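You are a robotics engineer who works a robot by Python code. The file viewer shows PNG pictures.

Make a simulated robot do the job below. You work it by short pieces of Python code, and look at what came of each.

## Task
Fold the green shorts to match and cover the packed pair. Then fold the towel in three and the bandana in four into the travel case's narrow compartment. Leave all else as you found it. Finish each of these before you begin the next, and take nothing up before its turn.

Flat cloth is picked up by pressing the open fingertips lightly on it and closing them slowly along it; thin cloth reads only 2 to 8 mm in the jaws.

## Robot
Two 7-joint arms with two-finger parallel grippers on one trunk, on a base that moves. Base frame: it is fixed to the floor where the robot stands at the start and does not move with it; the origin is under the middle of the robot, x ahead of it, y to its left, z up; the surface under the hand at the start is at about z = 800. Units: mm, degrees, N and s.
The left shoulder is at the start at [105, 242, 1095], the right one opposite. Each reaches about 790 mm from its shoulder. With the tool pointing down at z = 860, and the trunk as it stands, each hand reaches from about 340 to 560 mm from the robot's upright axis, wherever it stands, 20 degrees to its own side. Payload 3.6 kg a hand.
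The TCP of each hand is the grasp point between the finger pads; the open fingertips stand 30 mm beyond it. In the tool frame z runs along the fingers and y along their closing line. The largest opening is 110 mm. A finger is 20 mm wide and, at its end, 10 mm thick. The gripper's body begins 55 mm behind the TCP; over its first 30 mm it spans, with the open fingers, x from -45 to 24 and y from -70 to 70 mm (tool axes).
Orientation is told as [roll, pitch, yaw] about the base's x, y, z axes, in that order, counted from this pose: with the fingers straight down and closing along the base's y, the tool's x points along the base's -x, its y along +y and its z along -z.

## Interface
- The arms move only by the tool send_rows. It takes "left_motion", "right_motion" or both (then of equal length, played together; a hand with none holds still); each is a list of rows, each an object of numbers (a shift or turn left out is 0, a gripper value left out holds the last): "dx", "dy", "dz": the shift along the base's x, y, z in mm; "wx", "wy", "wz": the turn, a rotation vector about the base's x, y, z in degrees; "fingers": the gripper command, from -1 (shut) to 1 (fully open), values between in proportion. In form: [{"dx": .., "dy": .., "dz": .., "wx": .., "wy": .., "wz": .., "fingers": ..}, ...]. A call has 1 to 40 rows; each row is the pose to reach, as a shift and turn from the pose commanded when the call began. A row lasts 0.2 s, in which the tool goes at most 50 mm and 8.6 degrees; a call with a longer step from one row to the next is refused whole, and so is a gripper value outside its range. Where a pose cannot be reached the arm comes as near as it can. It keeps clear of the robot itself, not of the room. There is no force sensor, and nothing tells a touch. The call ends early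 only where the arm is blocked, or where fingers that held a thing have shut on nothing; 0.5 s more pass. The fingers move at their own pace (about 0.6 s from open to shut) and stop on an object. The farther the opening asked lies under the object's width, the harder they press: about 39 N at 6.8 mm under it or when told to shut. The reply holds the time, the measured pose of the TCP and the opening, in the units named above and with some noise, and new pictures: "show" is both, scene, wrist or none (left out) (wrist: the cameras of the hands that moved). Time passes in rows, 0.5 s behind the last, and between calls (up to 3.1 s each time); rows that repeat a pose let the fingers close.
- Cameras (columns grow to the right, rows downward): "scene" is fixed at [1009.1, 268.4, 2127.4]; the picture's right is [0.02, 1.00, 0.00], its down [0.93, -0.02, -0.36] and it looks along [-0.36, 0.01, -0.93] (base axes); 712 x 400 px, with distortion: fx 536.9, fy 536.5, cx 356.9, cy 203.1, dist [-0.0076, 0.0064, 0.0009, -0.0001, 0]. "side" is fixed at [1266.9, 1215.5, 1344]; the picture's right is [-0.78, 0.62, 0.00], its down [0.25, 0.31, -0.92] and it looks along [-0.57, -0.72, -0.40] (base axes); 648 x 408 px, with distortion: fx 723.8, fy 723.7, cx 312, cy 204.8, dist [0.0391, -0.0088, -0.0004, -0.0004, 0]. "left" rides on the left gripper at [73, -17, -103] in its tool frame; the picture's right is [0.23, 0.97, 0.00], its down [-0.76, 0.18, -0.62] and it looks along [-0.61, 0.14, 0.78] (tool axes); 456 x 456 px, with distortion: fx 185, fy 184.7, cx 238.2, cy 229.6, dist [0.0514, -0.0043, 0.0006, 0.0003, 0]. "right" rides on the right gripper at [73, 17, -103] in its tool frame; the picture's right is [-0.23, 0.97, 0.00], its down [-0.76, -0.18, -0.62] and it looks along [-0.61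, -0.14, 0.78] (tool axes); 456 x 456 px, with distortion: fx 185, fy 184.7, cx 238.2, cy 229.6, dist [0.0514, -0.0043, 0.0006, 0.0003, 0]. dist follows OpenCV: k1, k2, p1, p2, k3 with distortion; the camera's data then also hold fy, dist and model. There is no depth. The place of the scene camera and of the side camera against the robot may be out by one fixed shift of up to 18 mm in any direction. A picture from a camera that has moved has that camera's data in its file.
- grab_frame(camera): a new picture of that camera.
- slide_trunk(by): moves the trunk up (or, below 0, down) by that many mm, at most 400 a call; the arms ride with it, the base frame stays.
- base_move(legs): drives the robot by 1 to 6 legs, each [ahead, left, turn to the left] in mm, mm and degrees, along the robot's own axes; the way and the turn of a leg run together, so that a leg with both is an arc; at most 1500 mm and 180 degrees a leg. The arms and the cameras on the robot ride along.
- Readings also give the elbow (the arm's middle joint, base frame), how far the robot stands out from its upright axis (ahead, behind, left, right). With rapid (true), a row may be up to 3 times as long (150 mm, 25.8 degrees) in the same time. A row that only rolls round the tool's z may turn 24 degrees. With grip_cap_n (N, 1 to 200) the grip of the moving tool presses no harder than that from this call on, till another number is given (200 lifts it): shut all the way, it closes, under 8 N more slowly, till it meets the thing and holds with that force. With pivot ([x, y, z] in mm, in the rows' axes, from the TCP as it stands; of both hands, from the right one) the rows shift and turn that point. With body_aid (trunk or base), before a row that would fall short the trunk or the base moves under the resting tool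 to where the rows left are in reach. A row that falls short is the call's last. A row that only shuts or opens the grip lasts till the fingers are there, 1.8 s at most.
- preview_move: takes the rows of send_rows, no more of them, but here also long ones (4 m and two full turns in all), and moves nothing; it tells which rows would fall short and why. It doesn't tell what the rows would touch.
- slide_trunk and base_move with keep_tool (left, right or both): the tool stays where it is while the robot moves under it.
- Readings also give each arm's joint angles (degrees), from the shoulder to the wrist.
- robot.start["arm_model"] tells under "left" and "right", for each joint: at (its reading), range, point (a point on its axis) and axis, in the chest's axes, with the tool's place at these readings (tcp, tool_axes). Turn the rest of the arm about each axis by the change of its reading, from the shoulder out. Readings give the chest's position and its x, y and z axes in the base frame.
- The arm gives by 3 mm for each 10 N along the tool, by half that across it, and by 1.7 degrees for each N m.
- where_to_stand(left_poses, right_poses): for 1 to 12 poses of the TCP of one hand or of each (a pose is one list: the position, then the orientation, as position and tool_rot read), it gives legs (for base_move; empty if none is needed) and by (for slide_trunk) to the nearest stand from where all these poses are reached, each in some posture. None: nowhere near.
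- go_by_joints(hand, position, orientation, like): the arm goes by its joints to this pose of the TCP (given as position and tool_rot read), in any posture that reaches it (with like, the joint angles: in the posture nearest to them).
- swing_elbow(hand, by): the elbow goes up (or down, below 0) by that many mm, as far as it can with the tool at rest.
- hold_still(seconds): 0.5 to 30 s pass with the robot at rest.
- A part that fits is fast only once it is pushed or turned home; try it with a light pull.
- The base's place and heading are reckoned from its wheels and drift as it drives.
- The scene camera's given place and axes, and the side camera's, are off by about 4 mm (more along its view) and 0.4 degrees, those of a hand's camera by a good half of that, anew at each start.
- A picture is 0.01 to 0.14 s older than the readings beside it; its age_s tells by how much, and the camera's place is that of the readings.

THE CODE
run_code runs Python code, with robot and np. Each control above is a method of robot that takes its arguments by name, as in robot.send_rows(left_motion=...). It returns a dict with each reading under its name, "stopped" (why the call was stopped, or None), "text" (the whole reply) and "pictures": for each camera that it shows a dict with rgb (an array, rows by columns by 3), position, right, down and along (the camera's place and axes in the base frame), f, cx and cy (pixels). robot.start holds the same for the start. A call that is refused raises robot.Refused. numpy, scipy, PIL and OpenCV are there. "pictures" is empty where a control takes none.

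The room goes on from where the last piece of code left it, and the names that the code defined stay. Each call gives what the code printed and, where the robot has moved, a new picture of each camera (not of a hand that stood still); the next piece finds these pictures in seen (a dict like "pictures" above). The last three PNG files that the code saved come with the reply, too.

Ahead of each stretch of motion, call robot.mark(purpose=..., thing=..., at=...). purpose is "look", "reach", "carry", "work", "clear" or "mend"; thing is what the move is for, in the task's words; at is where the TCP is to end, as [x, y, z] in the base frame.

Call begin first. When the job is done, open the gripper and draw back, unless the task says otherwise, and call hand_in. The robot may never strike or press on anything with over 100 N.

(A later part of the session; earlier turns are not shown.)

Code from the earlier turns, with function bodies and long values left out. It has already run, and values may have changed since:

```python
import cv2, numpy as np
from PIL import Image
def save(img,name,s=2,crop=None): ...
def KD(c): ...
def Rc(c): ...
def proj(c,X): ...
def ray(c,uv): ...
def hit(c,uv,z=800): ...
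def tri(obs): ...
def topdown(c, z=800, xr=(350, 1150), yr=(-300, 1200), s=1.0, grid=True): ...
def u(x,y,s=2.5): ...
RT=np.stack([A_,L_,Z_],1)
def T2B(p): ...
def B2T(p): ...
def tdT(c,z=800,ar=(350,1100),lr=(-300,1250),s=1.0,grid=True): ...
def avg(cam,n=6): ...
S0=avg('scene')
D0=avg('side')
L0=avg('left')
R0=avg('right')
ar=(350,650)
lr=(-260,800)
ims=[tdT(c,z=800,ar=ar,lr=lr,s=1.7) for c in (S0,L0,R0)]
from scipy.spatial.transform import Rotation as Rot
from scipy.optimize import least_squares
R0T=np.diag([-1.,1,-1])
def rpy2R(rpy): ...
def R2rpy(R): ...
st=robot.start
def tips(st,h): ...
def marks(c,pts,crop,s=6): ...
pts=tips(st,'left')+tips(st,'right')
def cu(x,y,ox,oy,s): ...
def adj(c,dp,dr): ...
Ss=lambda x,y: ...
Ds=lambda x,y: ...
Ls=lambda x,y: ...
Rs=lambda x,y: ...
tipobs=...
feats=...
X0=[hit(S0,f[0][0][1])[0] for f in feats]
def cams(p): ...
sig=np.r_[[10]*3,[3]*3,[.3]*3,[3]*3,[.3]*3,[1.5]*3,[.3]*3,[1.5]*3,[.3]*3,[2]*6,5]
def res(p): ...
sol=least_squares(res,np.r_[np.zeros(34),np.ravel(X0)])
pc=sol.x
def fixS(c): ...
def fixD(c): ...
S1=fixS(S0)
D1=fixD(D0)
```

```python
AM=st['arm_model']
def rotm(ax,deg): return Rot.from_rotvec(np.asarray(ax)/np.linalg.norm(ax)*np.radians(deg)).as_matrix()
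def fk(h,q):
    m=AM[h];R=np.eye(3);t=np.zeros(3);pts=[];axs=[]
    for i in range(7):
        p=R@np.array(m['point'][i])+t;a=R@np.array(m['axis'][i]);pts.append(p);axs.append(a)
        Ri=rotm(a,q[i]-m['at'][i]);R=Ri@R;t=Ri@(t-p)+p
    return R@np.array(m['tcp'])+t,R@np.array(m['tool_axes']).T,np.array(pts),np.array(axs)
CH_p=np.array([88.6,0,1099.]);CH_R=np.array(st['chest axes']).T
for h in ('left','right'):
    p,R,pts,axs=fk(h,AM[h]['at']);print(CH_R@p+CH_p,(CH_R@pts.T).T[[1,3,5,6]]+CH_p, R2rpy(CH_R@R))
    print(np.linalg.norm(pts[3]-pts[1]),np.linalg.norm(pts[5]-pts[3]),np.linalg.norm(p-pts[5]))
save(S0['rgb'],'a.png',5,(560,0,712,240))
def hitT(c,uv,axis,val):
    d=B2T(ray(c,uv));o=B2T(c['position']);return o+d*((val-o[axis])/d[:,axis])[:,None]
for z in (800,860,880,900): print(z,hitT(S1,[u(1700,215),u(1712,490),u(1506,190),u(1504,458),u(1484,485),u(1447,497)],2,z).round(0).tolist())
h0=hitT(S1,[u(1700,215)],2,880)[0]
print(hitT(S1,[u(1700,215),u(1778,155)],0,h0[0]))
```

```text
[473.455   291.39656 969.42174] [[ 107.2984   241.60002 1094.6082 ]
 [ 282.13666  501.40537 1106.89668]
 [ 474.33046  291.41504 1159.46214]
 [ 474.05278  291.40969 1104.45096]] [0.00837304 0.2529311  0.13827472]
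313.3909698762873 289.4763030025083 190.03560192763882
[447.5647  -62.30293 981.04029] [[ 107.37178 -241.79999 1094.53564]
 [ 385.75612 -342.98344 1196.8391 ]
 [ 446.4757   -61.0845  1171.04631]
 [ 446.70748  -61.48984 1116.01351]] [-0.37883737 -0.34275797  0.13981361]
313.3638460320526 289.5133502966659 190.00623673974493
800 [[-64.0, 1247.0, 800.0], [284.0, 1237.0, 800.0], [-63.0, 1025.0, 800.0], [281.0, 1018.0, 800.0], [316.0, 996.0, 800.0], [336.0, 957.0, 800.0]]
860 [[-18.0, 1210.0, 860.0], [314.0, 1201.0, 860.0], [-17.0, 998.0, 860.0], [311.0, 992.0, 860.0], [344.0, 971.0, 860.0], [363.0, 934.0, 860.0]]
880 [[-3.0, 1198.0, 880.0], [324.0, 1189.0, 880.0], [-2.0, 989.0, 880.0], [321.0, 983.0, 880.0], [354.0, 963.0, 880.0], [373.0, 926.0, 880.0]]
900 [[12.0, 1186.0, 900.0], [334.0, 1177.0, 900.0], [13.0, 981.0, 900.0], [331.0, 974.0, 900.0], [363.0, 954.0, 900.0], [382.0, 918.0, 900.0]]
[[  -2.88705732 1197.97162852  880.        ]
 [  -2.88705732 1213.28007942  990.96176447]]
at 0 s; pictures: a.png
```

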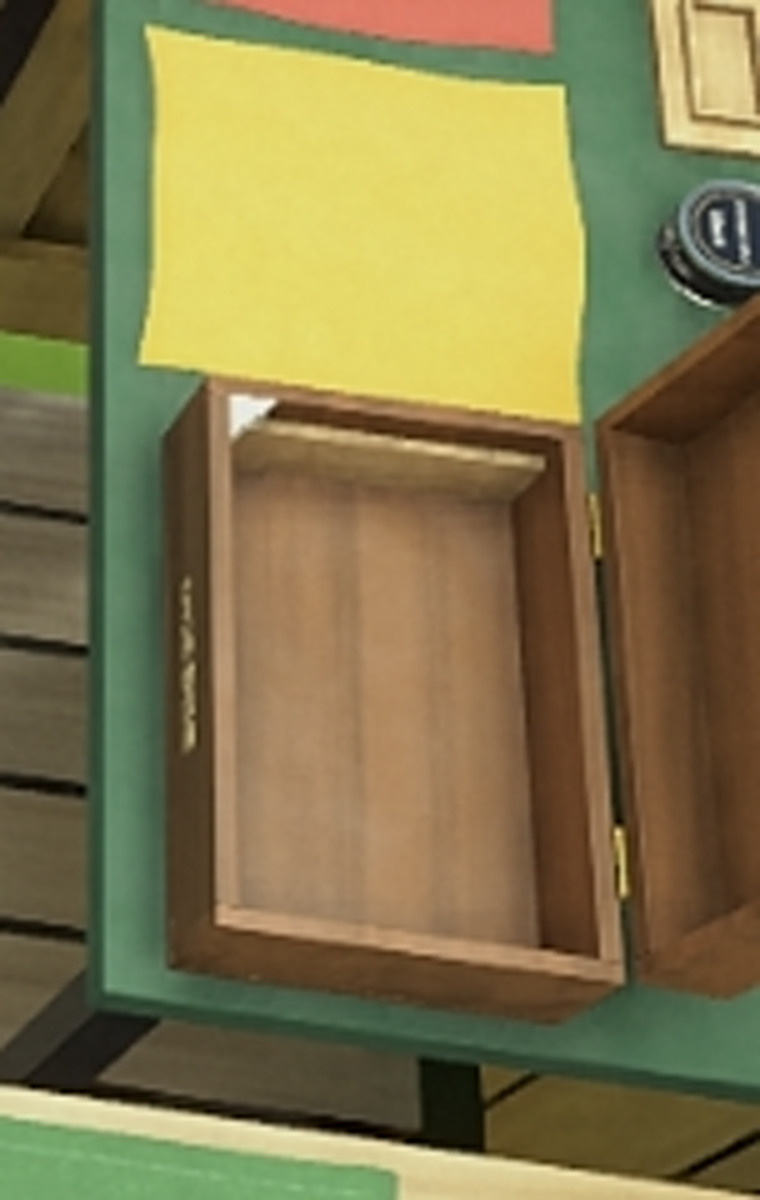

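```python
def Rz(d): return rotm([0,0,1],d)
def Ry(d): return rotm([0,1,0],d)
def Rx(d): return rotm([1,0,0],d)
def ori(yaw=0,tilt=0,roll=0):
    # table frame: yaw of hand, tilt forward about closing line, roll (fingers toward hand's +y)
    return Rz(yaw)@Ry(-tilt)@Rx(roll)@R0T
COR=np.zeros(3)  # true table coords = Rz(COR[2]) @ odom table coords + COR[:2]
def W2B(p,R=None):
    Q=Rz(-COR[2]);pb=RT@(Q@(np.asarray(p,float)-np.r_[COR[:2],0]))
    return pb if R is None else (pb,RT@Q@R)
def B2W(p,R=None):
    Q=Rz(COR[2]);pw=Q@(RT.T@np.asarray(p,float))+np.r_[COR[:2],0]
    return pw if R is None else (pw,Q@RT.T@R)
def stance():
    x,y,h=st['robot x, y, heading'];p=B2W([x,y,0]);return np.array([p[0],p[1],h+10.05+COR[2]])
CMD={};FING={'left':1.0,'right':1.0}
def sync(hs=('left','right')):
    for h in hs: CMD[h]=(np.array(st[h+'_position'],float),rpy2R(st[h+'_tool_rot']))
sync()
def cur(h): return B2W(*CMD[h])
def meas(h): return B2W(np.array(st[h+'_position']),rpy2R(st[h+'_tool_rot']))
def fw(w): return float(np.clip(w/55.-1,-1,1))
def row(h,p,R,f=None):
    pb,Rb=W2B(p,R);d=pb-CMD[h][0];w=Rot.from_matrix(Rb@CMD[h][1].T).as_rotvec(degrees=True)
    r=dict(dx=float(d[0]),dy=float(d[1]),dz=float(d[2]),wx=float(w[0]),wy=float(w[1]),wz=float(w[2]))
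    if f is not None: r['fingers']=float(f)
    return r
def restance(p,R,S):
    # pose (world) for a robot at stance S -> the same pose relative to the robot where it stands now
    s=stance();Q=Rz(s[2]-S[2]);return Q@(np.asarray(p,float)-np.r_[S[0],S[1],0])+np.r_[s[0],s[1],0],Q@R
def prev(seq):
    kw={h+'_motion':[row(h,*x) for x in v] for h,v in seq.items()}
    return robot.preview_move(**kw)['text']
SA=(160,520,57);SB=(160,220,57)
up=np.array([0,0,1.])
Lp=[(np.array([430,1090,960.]),ori(0,0),SA),(np.array([430,1090,828.]),ori(0,0),SA),(np.array([430,792+180,1010.]),ori(0,0),SA),(np.array([430,525,835.]),ori(0,0,10),SB),(np.array([430,470,835.]),ori(0,0,10),SB)]
Rp=[(np.array([872,972,1050.]),ori(15,35),SA),(np.array([872,972,829.]),ori(15,35),SA),(np.array([872,792+140,900.]),ori(15,35),SA),(np.array([872,642,835.]),ori(0,30,15),SB),(np.array([872,590,835.]),ori(0,30,15),SB)]
print(prev({'left':[restance(*x) for x in Lp],'right':[restance(*x) for x in Rp]}))
def wdist(h,p,R,S):
    sh=np.r_[S[0],S[1],0]+Rz(S[2])@np.array([107,242 if h=='left' else -242,1095]);W=np.asarray(p)-190*R[:,2]
    return round(np.linalg.norm(W-sh)),(Rz(-S[2])@(W-np.r_[S[0],S[1],0])).round()
for x in Lp: print('L',wdist('left',*x))
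for x in Rp: print('R',wdist('right',*x))
```

```text
every row is in reach
L (544, array([ 625.,   84., 1150.]))
L (547, array([ 625.,   84., 1018.]))
L (486, array([ 526.,   20., 1200.]))
L (424, array([ 375.,  -78., 1022.]))
L (421, array([ 329., -108., 1022.]))
R (590, array([ 686., -278., 1206.]))
R (590, array([ 686., -278.,  985.]))
R (550, array([ 652., -300., 1056.]))
R (558, array([ 650., -317.,  994.]))
R (520, array([ 607., -345.,  994.]))
at 0 s; pictures: scene, side
```

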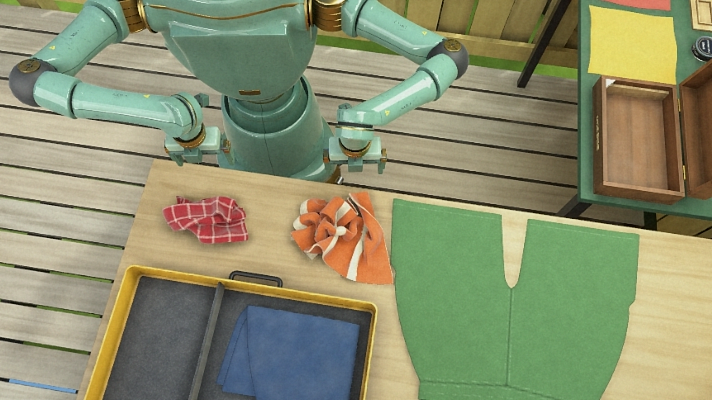

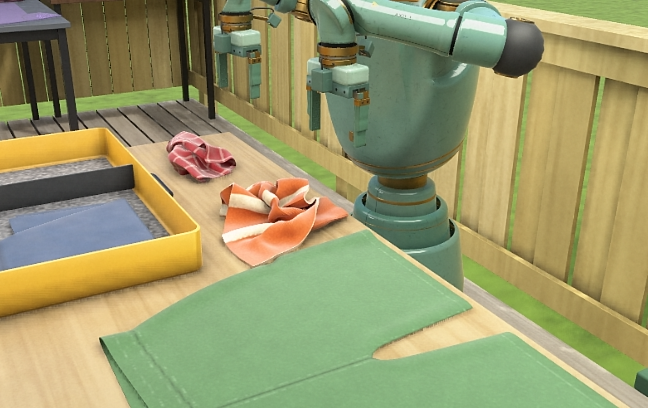

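```python
from scipy.interpolate import PchipInterpolator
from scipy.spatial.transform import Slerp
def plan(seq,v=44,w=7.5,ease=True,smooth=True,vs=None):
    hs=list(seq);n=len(seq[hs[0]]);F={}
    pts={}
    for h in hs:
        p0,R0_=cur(h);f0=FING[h];Ps=[p0];Rs_=[R0_];Fs=[f0]
        for x in seq[h]:
            Ps.append(Ps[-1] if x[0] is None else np.asarray(x[0],float));Rs_.append(Rs_[-1] if len(x)<2 or x[1] is None else x[1]);Fs.append(Fs[-1] if len(x)<3 or x[2] is None else x[2])
        pts[h]=(np.array(Ps),Rot.from_matrix(np.array(Rs_)),np.array(Fs))
    seg=np.full(n,1e-2)
    for h in hs:
        Ps,Rs_,Fs=pts[h]
        seg=np.maximum(seg,np.maximum(np.linalg.norm(np.diff(Ps,axis=0),axis=1)/v,np.degrees((Rs_[1:]*Rs_[:-1].inv()).magnitude())/w))
    s=np.r_[0,np.cumsum(seg)];ss=np.linspace(0,s[-1],1500);cost=np.zeros(len(ss)-1)
    vv=np.full(len(ss)-1,float(v)) if vs is None else np.array(vs,float)[np.clip(np.searchsorted(s,ss[1:])-1,0,n-1)]
    for h in hs:
        Ps,Rs_,Fs=pts[h]
        fp=PchipInterpolator(s,Ps) if smooth else (lambda t,Ps=Ps:np.stack([np.interp(t,s,Ps[:,i]) for i in range(3)],-1))
        fr=Slerp(s,Rs_);F[h]=(fp,fr,Fs);Rr=fr(ss)
        cost=np.maximum(cost,np.maximum(np.linalg.norm(np.diff(fp(ss),axis=0),axis=1)/vv,np.degrees((Rr[1:]*Rr[:-1].inv()).magnitude())/w))
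    C=np.r_[0,np.cumsum(cost+1e-9)];N=max(1,int(np.ceil(C[-1]+(1.0 if ease and C[-1]>1 else 0))))
    wt=np.ones(N)
    if ease and N>2: wt[0]=.55;wt[-1]=.45
    t=np.clip(np.interp(np.cumsum(wt)/wt.sum()*C[-1],C,ss),0,s[-1]);t[-1]=s[-1]
    return {h:[(F[h][0](x),F[h][1](x).as_matrix(),float(np.interp(x,s,F[h][2]))) for x in t] for h in hs}
def brief():
    o=[]
    for h in ('left','right'):
        p,R=meas(h);pc_,_=cur(h)
        o.append(f"{h}: p={p.round(1)} err={(p-pc_).round(1)} rpy={R2rpy(R).round(0)} w={st[h+'_width']} elbow={B2W(st[h+'_elbow']).round()} q={np.round(st[h+'_joint angles'])}")
    print('\n'.join(o));print('stance',stance().round(1),'chest',st['chest position'][2],'t',st['clock'])
def play(tr,**kw):
    global st
    hs=list(tr);N=len(tr[hs[0]])
    for i in range(0,N,40):
        r=robot.send_rows(**{h+'_motion':[row(h,*x) for x in tr[h][i:i+40]] for h in hs},**kw);st=r
        for h in hs: x=tr[h][min(N,i+40)-1];CMD[h]=W2B(x[0],x[1]);FING[h]=x[2]
        if r['stopped'] or 'short' in r['text']:
            print('STOP',r['stopped'],r['text'][:700]);sync(hs);return False
    return True
def go(seq,check=True,kw={},**k):
    tr=plan(seq,**k)
    if check:
        N=len(list(tr.values())[0]);idx=np.unique(np.linspace(0,N-1,min(N,40)).round().astype(int))
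        t=prev({h:[v[i] for i in idx] for h,v in tr.items()})
        if 'every row is in reach' not in t: print('PREVIEW',t);return False
    return play(tr,**kw)
def legto(S,s=None):
    s=stance() if s is None else s
    d=(Rz(-s[2])@np.r_[S[0]-s[0],S[1]-s[1],0])[:2];th=np.radians(S[2]-s[2])
    if abs(th)>1e-4: d=(Rz(-np.degrees(th)/2)@np.r_[d,0])[:2]*(th/2)/np.sin(th/2)
    return [float(d[0]),float(d[1]),float(np.degrees(th))]
def drive(*Ss_,**kw):
    global st
    legs=[];s=stance()
    for S in Ss_: legs.append(legto(S,s));s=np.array(S,float)
    st=robot.base_move(legs=legs,**kw)
    if st['stopped']: print('STOP',st['stopped'],st['text'][:600])
    sync()
def mark(purpose,thing,p): robot.mark(purpose=purpose,thing=thing,at=[float(x) for x in W2B(p)])
mark('reach','green shorts, left hem and waist corners',[430,1090,960])
l=restance([430,1090,960.],ori(0,0),SA);r=restance([872,972,1050.],ori(15,35),SA)
ok=go({'left':[(l[0],l[1],fw(44))],'right':[(r[0],r[1],fw(44))]});brief()
if ok: drive((70,230,31));brief()
```

```text
left: p=[597.5 191.2 961. ] err=[-0.7 -0.3  1. ] rpy=[  0.   0. -47.] w=44.0 elbow=[ 362.  343. 1080.] q=[  99.   11.  -69.   63.  126. -134.   42.]
right: p=[ 813.2 -212.1 1050.2] err=[-0.5 -0.1  0.2] rpy=[ -0. -35. -32.] w=44.0 elbow=[ 446. -245. 1177.] q=[ 122.   19. -114.   36. -121.   88. -147.]
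stance [-2.6 -0.3 10. ] chest 1099.2 t 3.5
left: p=[565.8 618.7 960.3] err=[0. 0. 0.] rpy=[  0.   0. -27.] w=44.0 elbow=[ 292.  679. 1079.] q=[  99.   11.  -69.   63.  126. -134.   42.]
right: p=[ 907.9  315.7 1050.2] err=[0. 0. 0.] rpy=[ -0. -35. -11.] w=44.0 elbow=[ 575.  158. 1177.] q=[ 122.   19. -114.   36. -121.   88. -147.]
stance [ 72.1 231.5  30.2] chest 1099.6 t 7.1
at 7 s; pictures: scene, right, left, side
```

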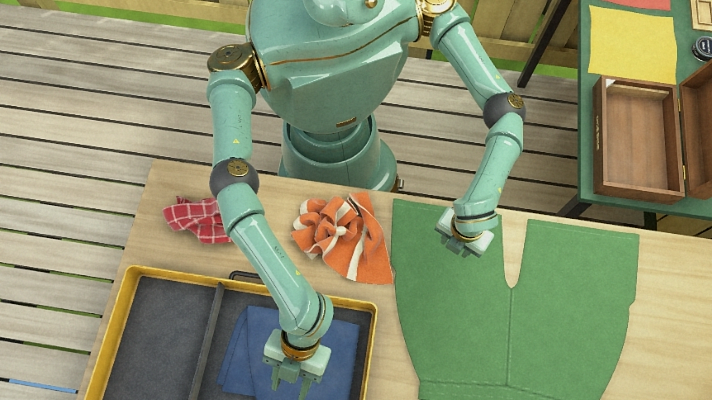

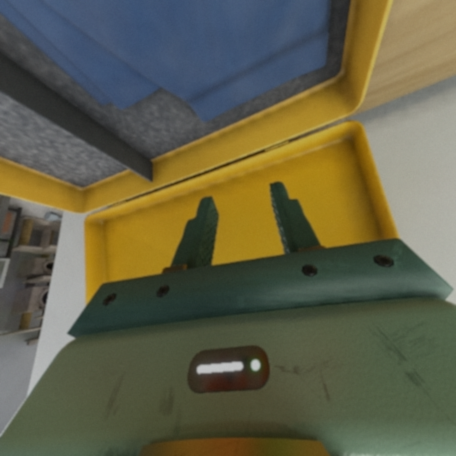

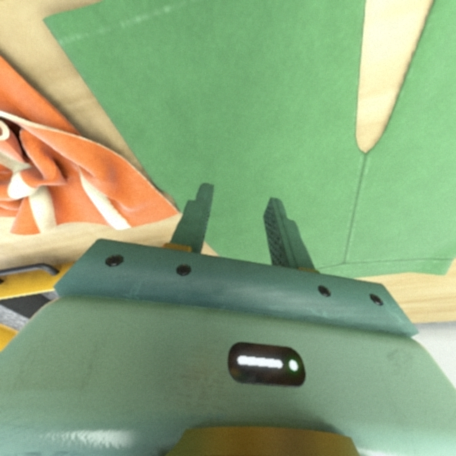

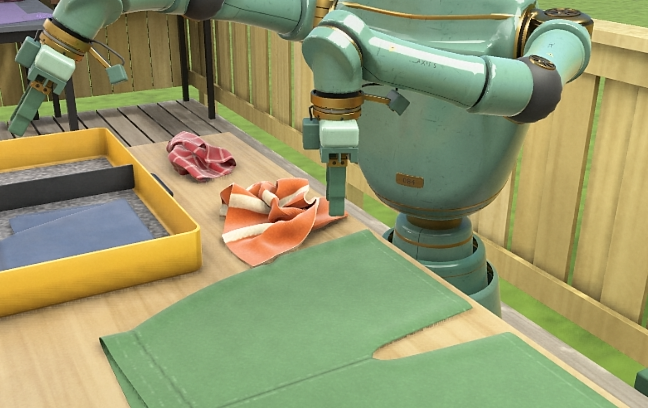

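```python
def fixH(c,h):
    # odometry frame -> true frame (expressed in start base axes)
    c=dict(c);Q=RT@Rz(COR[2])@RT.T
    c['position']=Q@c['position']+T2B(np.r_[COR[:2],0])
    for k in ('right','down','along'): c[k]=Q@c[k]
    return c
def cam(n,k=4):
    c=avg(n,k)
    return fixS(c) if n=='scene' else fixD(c) if n=='side' else fixH(c,n)
def gain(im,g=1.6,o=10): return np.clip((im.astype(float)-o)*g,0,255).astype(np.uint8)
Rb=cam('right',8);Lb=cam('left')
save(gain(Rb['rgb']),'a.png',3.5,(0,0,456,300))
Image.fromarray(gain(tdT(Rb,z=810,ar=(750,1200),lr=(-200,600),s=2))).save('b.png')
Image.fromarray(tdT(Lb,z=802,ar=(350,1200),lr=(250,1150),s=1.4)).save('c.png')
```

```text
at 7 s; pictures: a.png, b.png, c.png
```

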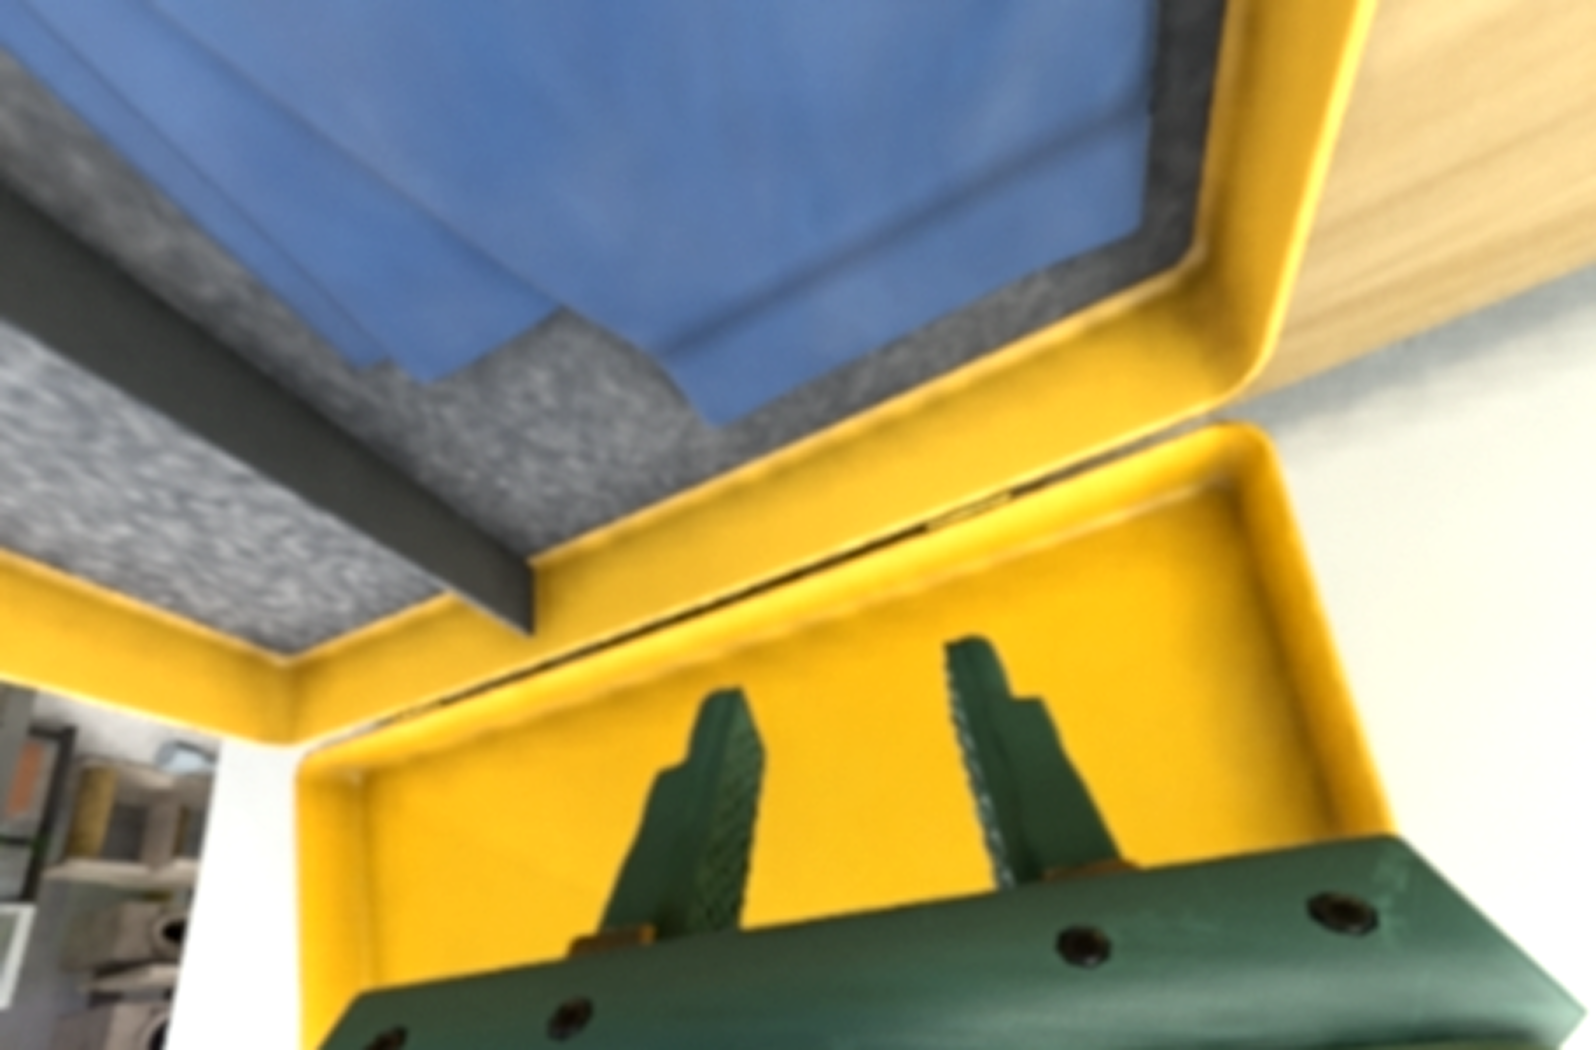

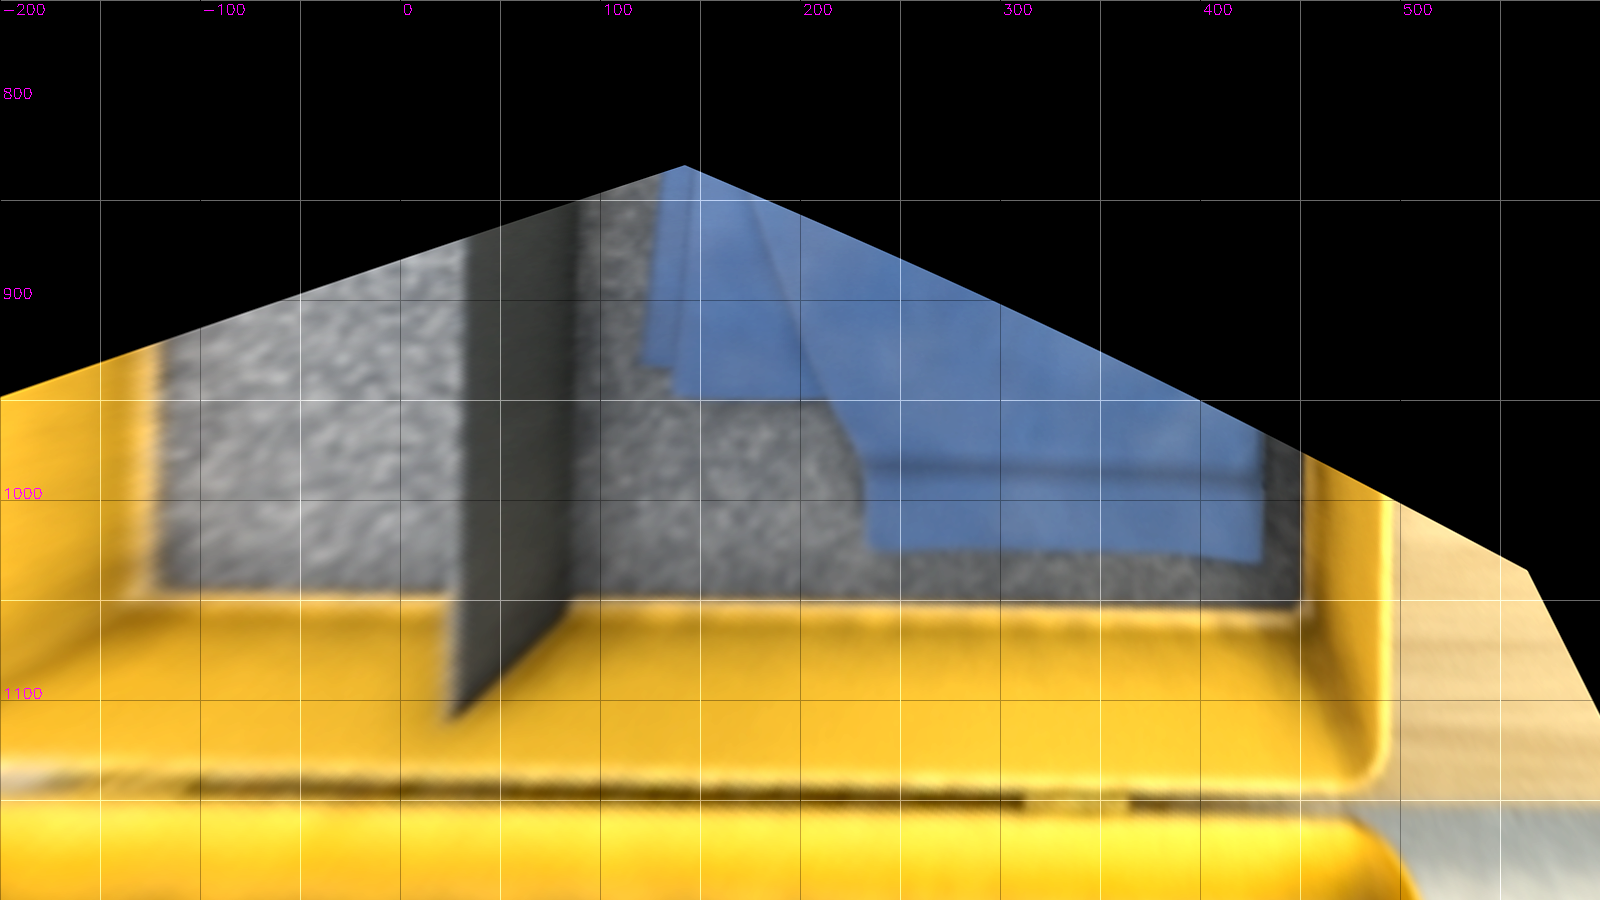

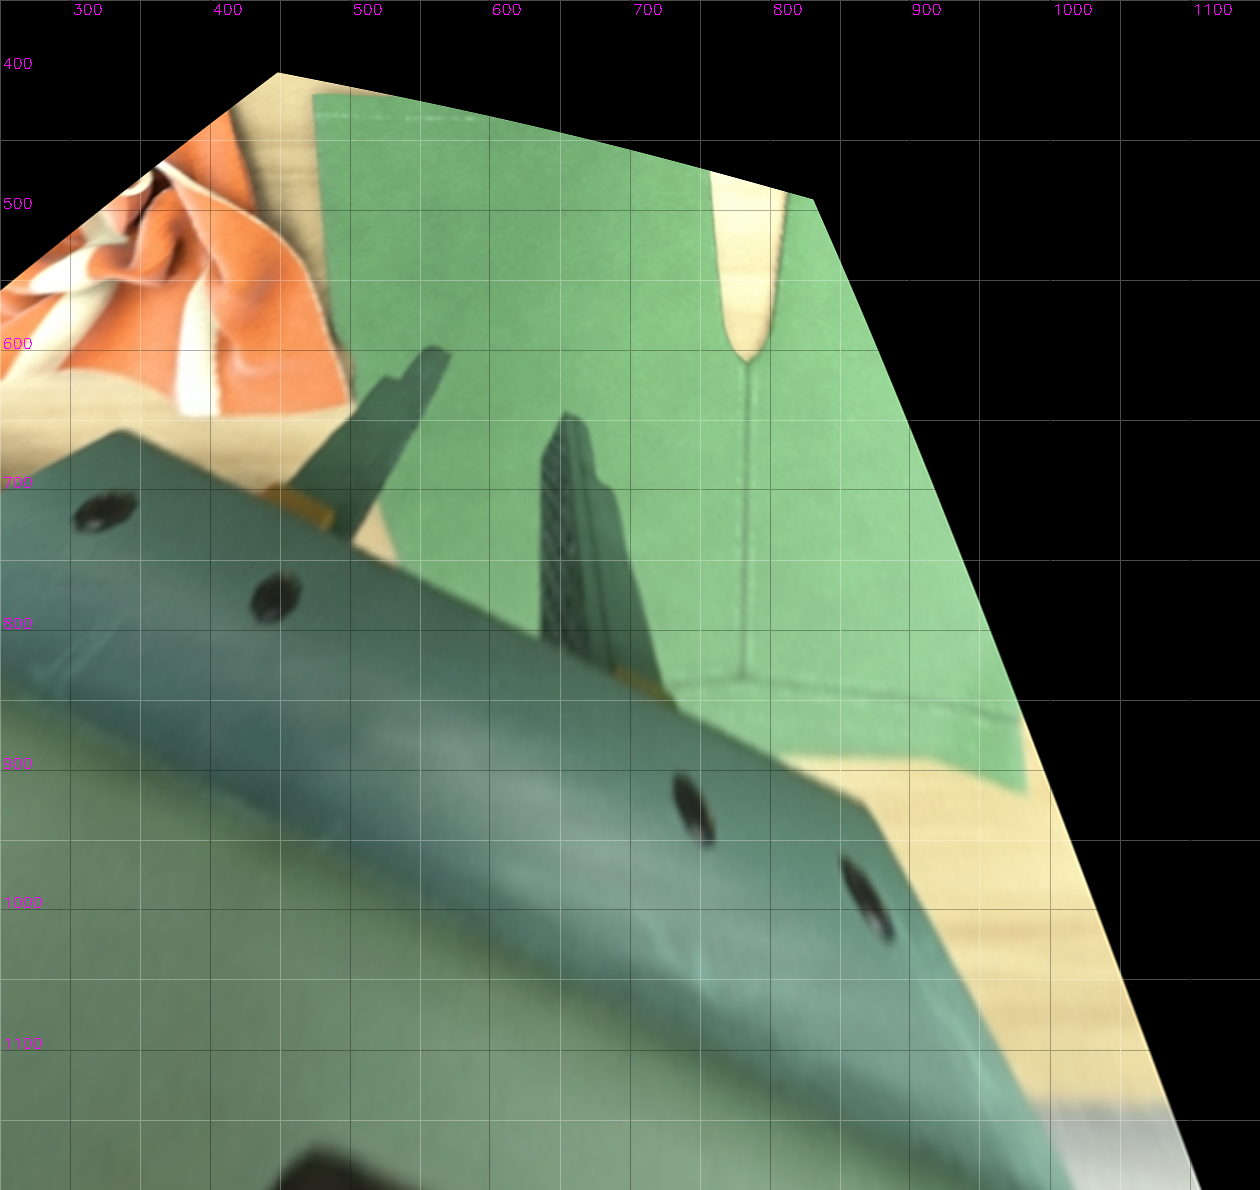

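```python
mark('reach','green shorts, left hem and waist corners',[430,1090,960])
drive(SA);brief()
Rb2=cam('right');Lb2=cam('left');Sb=cam('scene')
Image.fromarray(tdT(Lb2,z=802,ar=(300,700),lr=(750,1350),s=2)).save('a.png')
Image.fromarray(tdT(Rb2,z=802,ar=(700,1200),lr=(650,1250),s=2)).save('b.png')
Image.fromarray(marks(Sb,[T2B(B2W(x)) for x in tips(st,'left')+tips(st,'right')],(450,130,712,400),4)).save('c.png')
```

```text
left: p=[ 438.4 1084.1  960.8] err=[0. 0. 0.] rpy=[ 0.  0. -1.] w=44.0 elbow=[ 164. 1021. 1079.] q=[  99.   11.  -69.   63.  126. -134.   42.]
right: p=[ 877.6  957.8 1050.5] err=[0. 0. 0.] rpy=[ -0. -35.  14.] w=44.0 elbow=[ 645.  672. 1177.] q=[ 122.   19. -114.   36. -121.   88. -147.]
stance [159.9 526.2  56. ] chest 1099.3 t 12.5
at 12 s; pictures: scene, right, left, side, a.png, b.png, c.png
```

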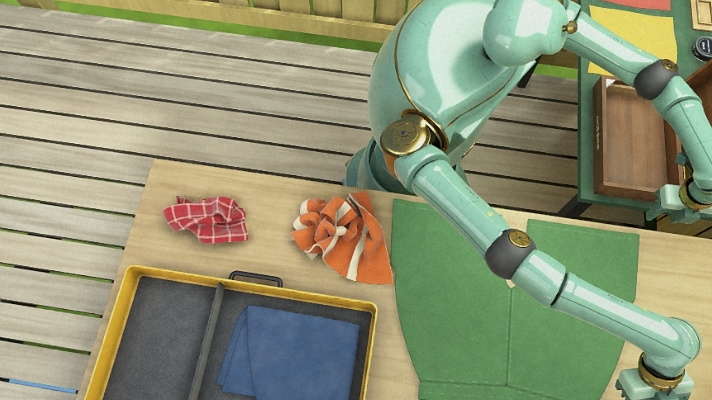

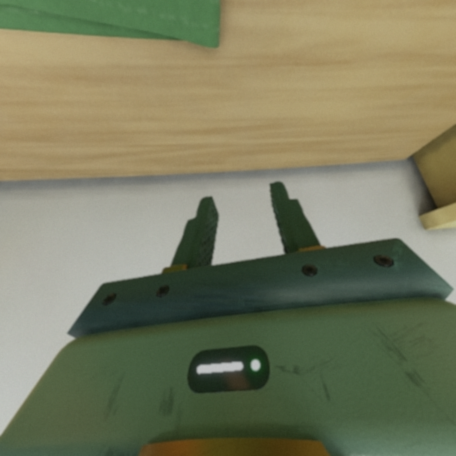

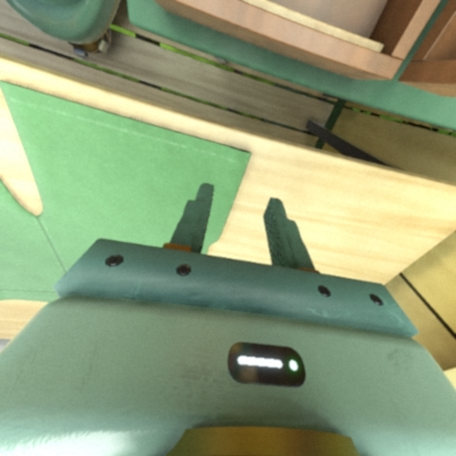

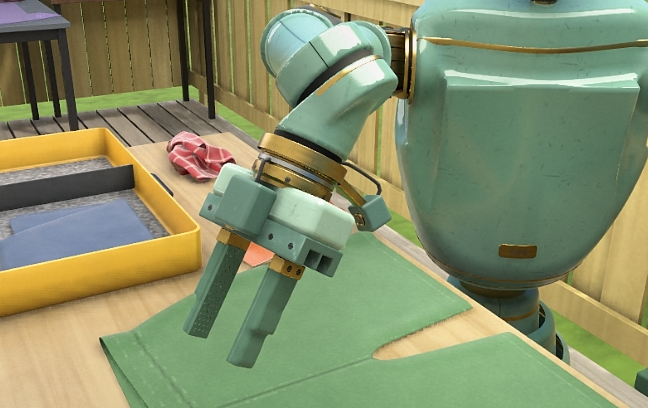

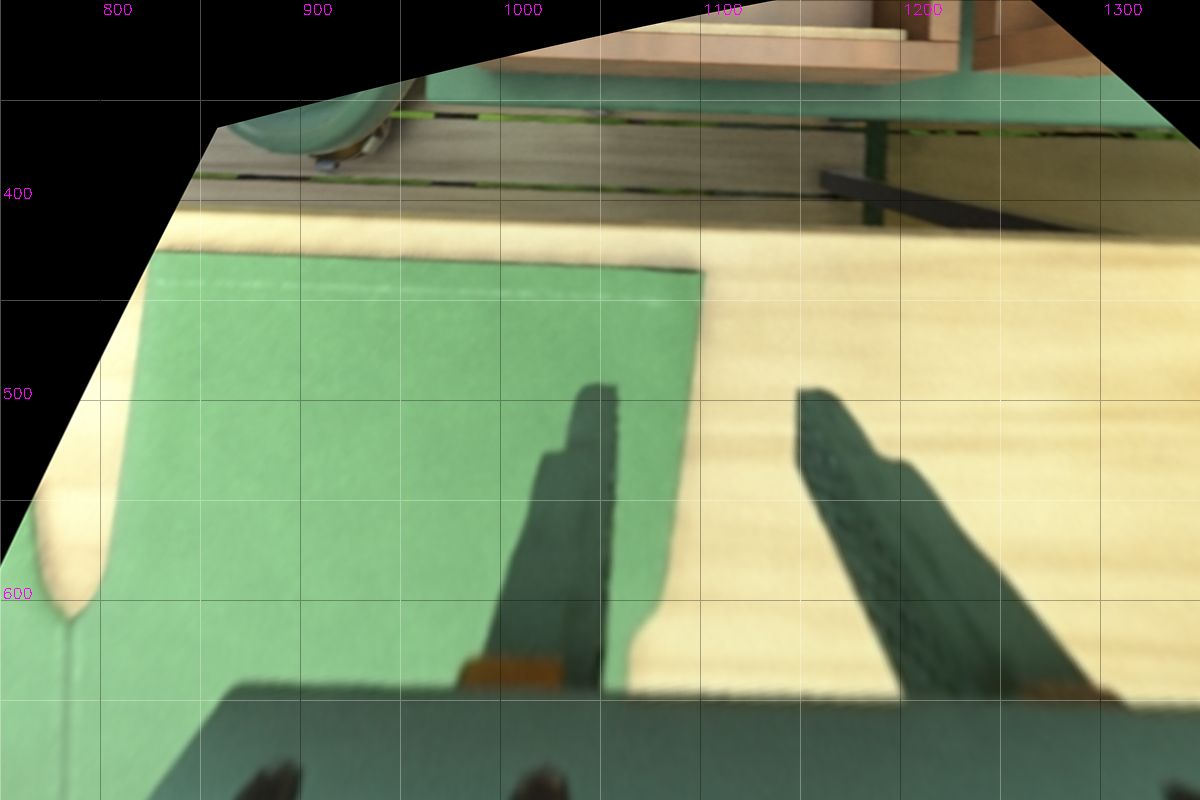

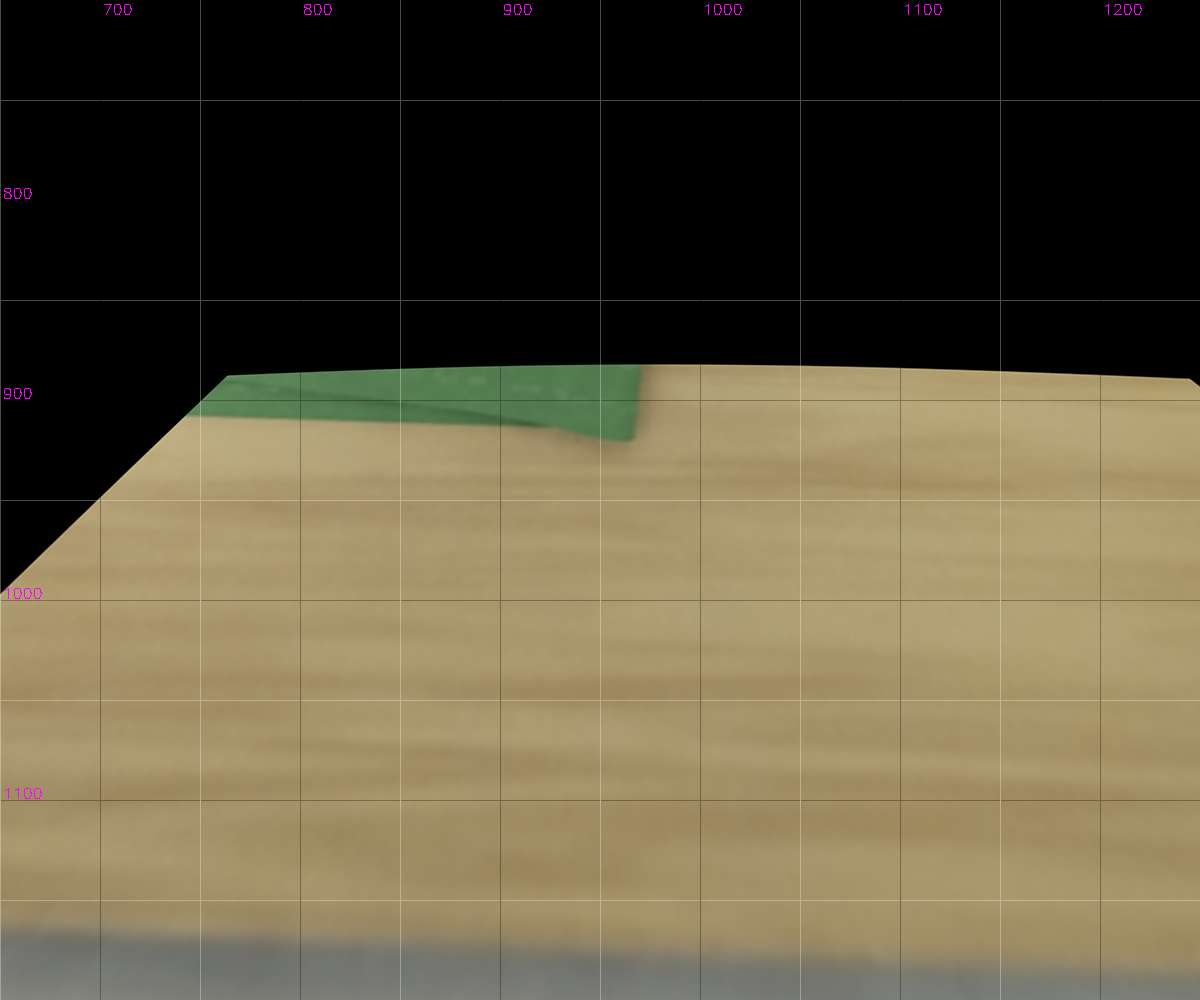

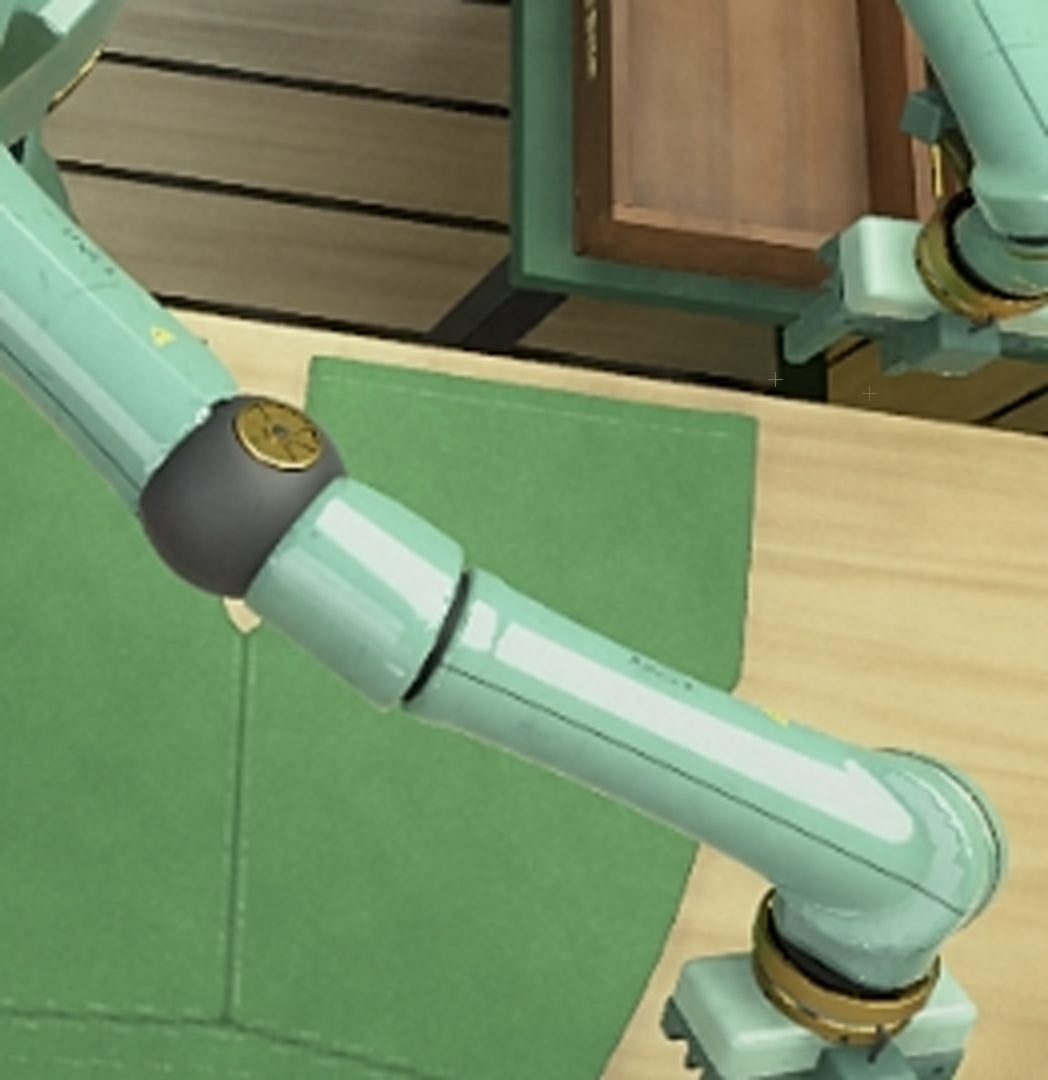

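```python
COR[:]=(11,-5,1.85)
mark('reach','green shorts, left hem and waist corners',[432,1090,830])
ok=go({'left':[([432,1090,855],ori(0,0))],'right':[([872,972,857],ori(12,35))]});brief()
Rb2=cam('right');Lb2=cam('left')
def ov(im,pts,ar,lr,s,col=(255,0,255)):
    for p in pts: cv2.drawMarker(im,(int((p[1]-lr[0])*s),int((p[0]-ar[0])*s)),col,0,14,1)
    return im
def tipsW(h): return [B2W(x) for x in tips(st,h)]
ar=(370,550);lr=(950,1200);Image.fromarray(ov(tdT(Lb2,z=800,ar=ar,lr=lr,s=4),tipsW('left'),ar,lr,4)).save('a.png')
ar=(790,1000);lr=(830,1080);Image.fromarray(ov(tdT(Rb2,z=803,ar=ar,lr=lr,s=4),tipsW('right'),ar,lr,4)).save('b.png')
```

```text
left: p=[ 432.1 1090.   854.2] err=[ 0.1 -0.  -0.8] rpy=[-0.  0.  0.] w=44.0 elbow=[ 157. 1003. 1018.] q=[  87.    7.  -67.   58.  107. -121.   30.]
right: p=[872.1 971.8 856.6] err=[ 0.1 -0.2 -0.4] rpy=[ -0. -35.  12.] w=44.0 elbow=[ 643.  695. 1076.] q=[ 102.   20. -114.   34. -124.   71. -128.]
stance [153.9 526.1  57.8] chest 1099.3 t 14.1
at 14 s; pictures: scene, right, left, side, a.png, b.png
```

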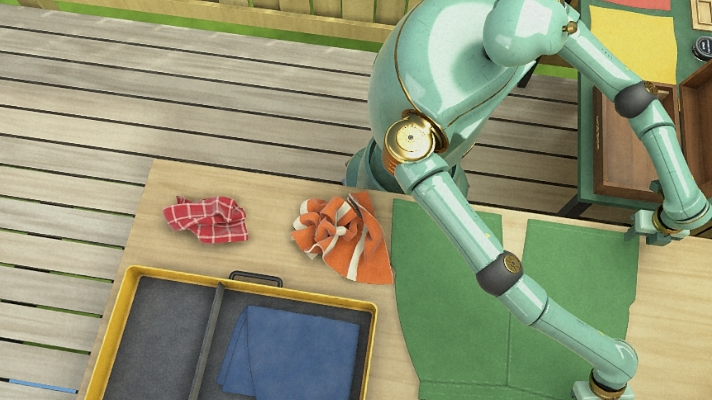

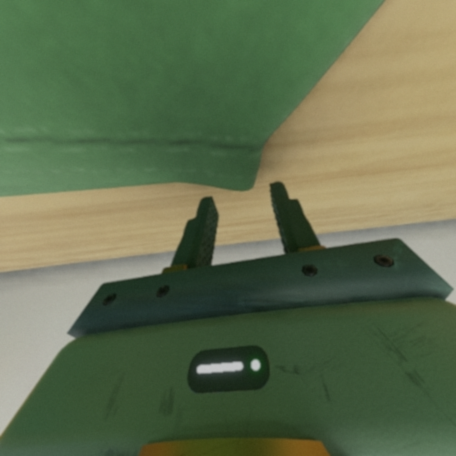

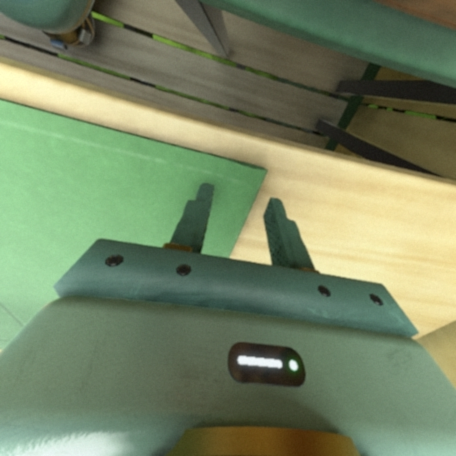

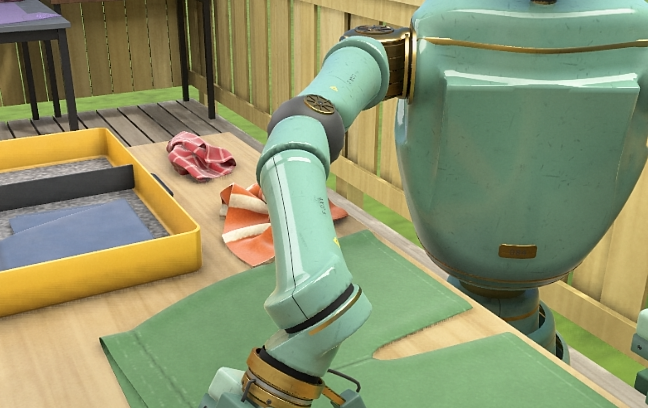

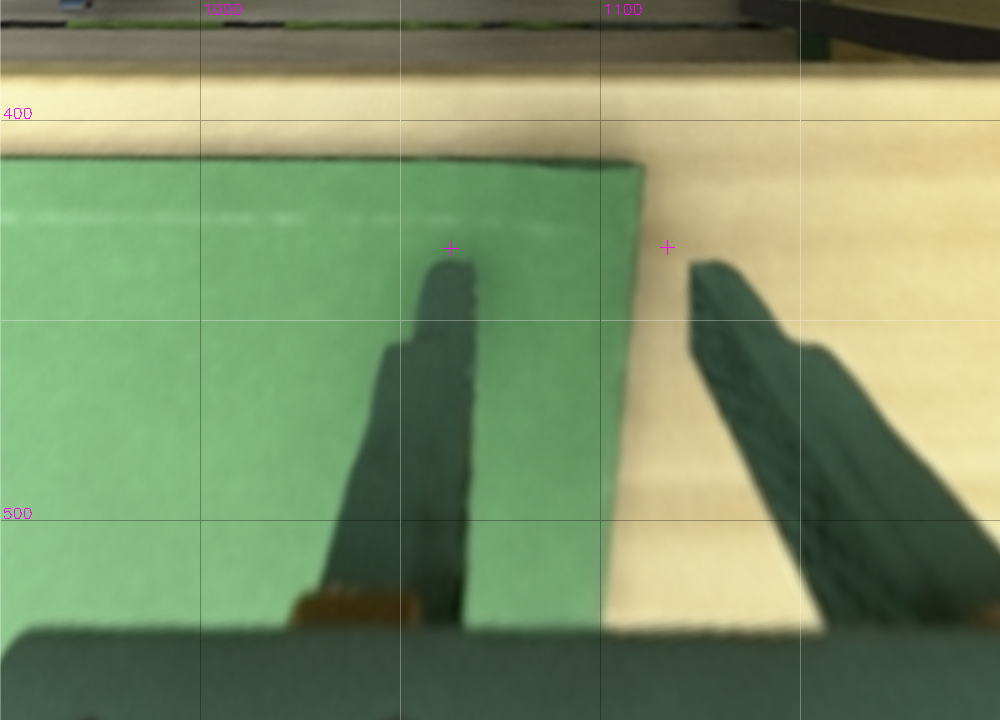

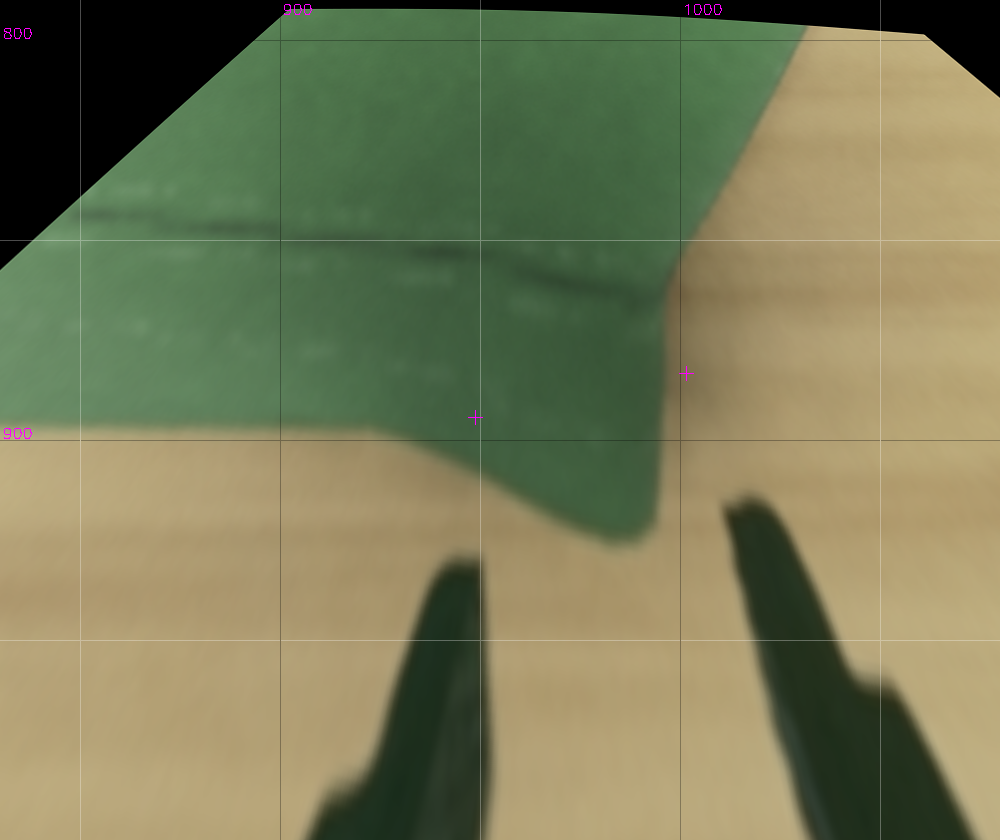

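```python
ok=go({'left':[([430,1090,828],None)],'right':[([864,973,830],None)]},v=12);brief()
```

```text
left: p=[ 429.6 1090.4  828.3] err=[-0.4  0.4  0.3] rpy=[0. 0. 0.] w=44.2 elbow=[ 156.  999. 1004.] q=[  85.    7.  -68.   56.  103. -118.   26.]
right: p=[865.4 972.7 837.4] err=[ 1.4 -0.3  7.4] rpy=[ -1. -36.  12.] w=44.2 elbow=[ 639.  697. 1064.] q=[ 100.   19. -114.   34. -125.   69. -126.]
stance [153.9 526.1  57.8] chest 1099.6 t 15.8
at 16 s; pictures: scene, right, left, side
```

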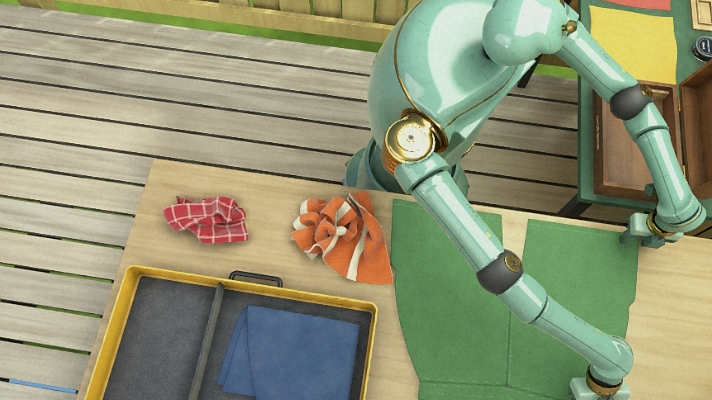

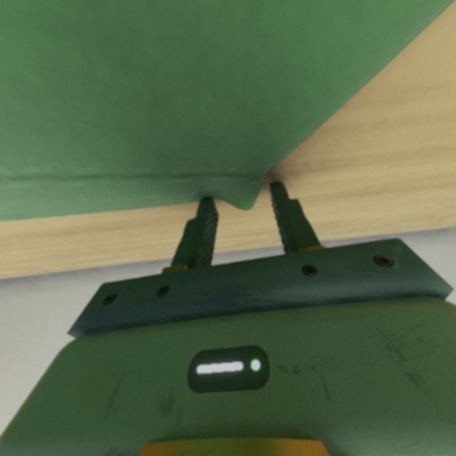

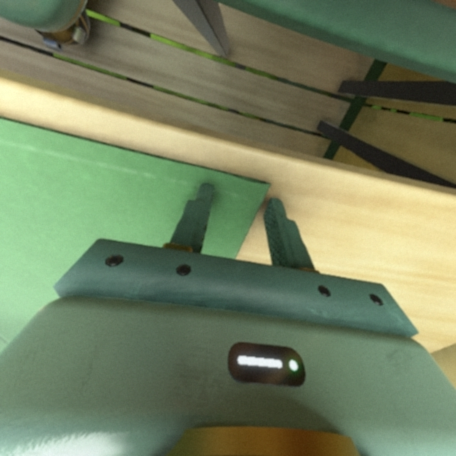

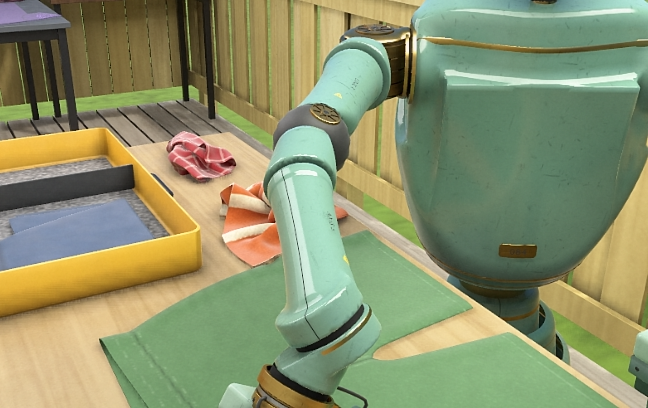

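```python
ok=go({'left':[([430,1090,824.5],None)],'right':[([864,973,834.5],None)]},v=12);brief()
save(cam('left')['rgb'],'a.png',5,(150,130,330,270));save(gain(cam('right')['rgb']),'b.png',5,(150,130,330,270))
```

```text
left: p=[ 430.1 1090.4  827.2] err=[0.1 0.4 2.7] rpy=[-0.  0.  0.] w=44.2 elbow=[ 157.  999. 1004.] q=[  85.    7.  -67.   56.  102. -117.   26.]
right: p=[864.2 972.7 837.8] err=[ 0.2 -0.3  3.3] rpy=[ -0. -35.  12.] w=44.2 elbow=[ 640.  697. 1066.] q=[ 100.   19. -114.   34. -125.   69. -125.]
stance [153.8 526.1  57.8] chest 1099.6 t 16.3
at 16 s; pictures: scene, side, a.png, b.png
```

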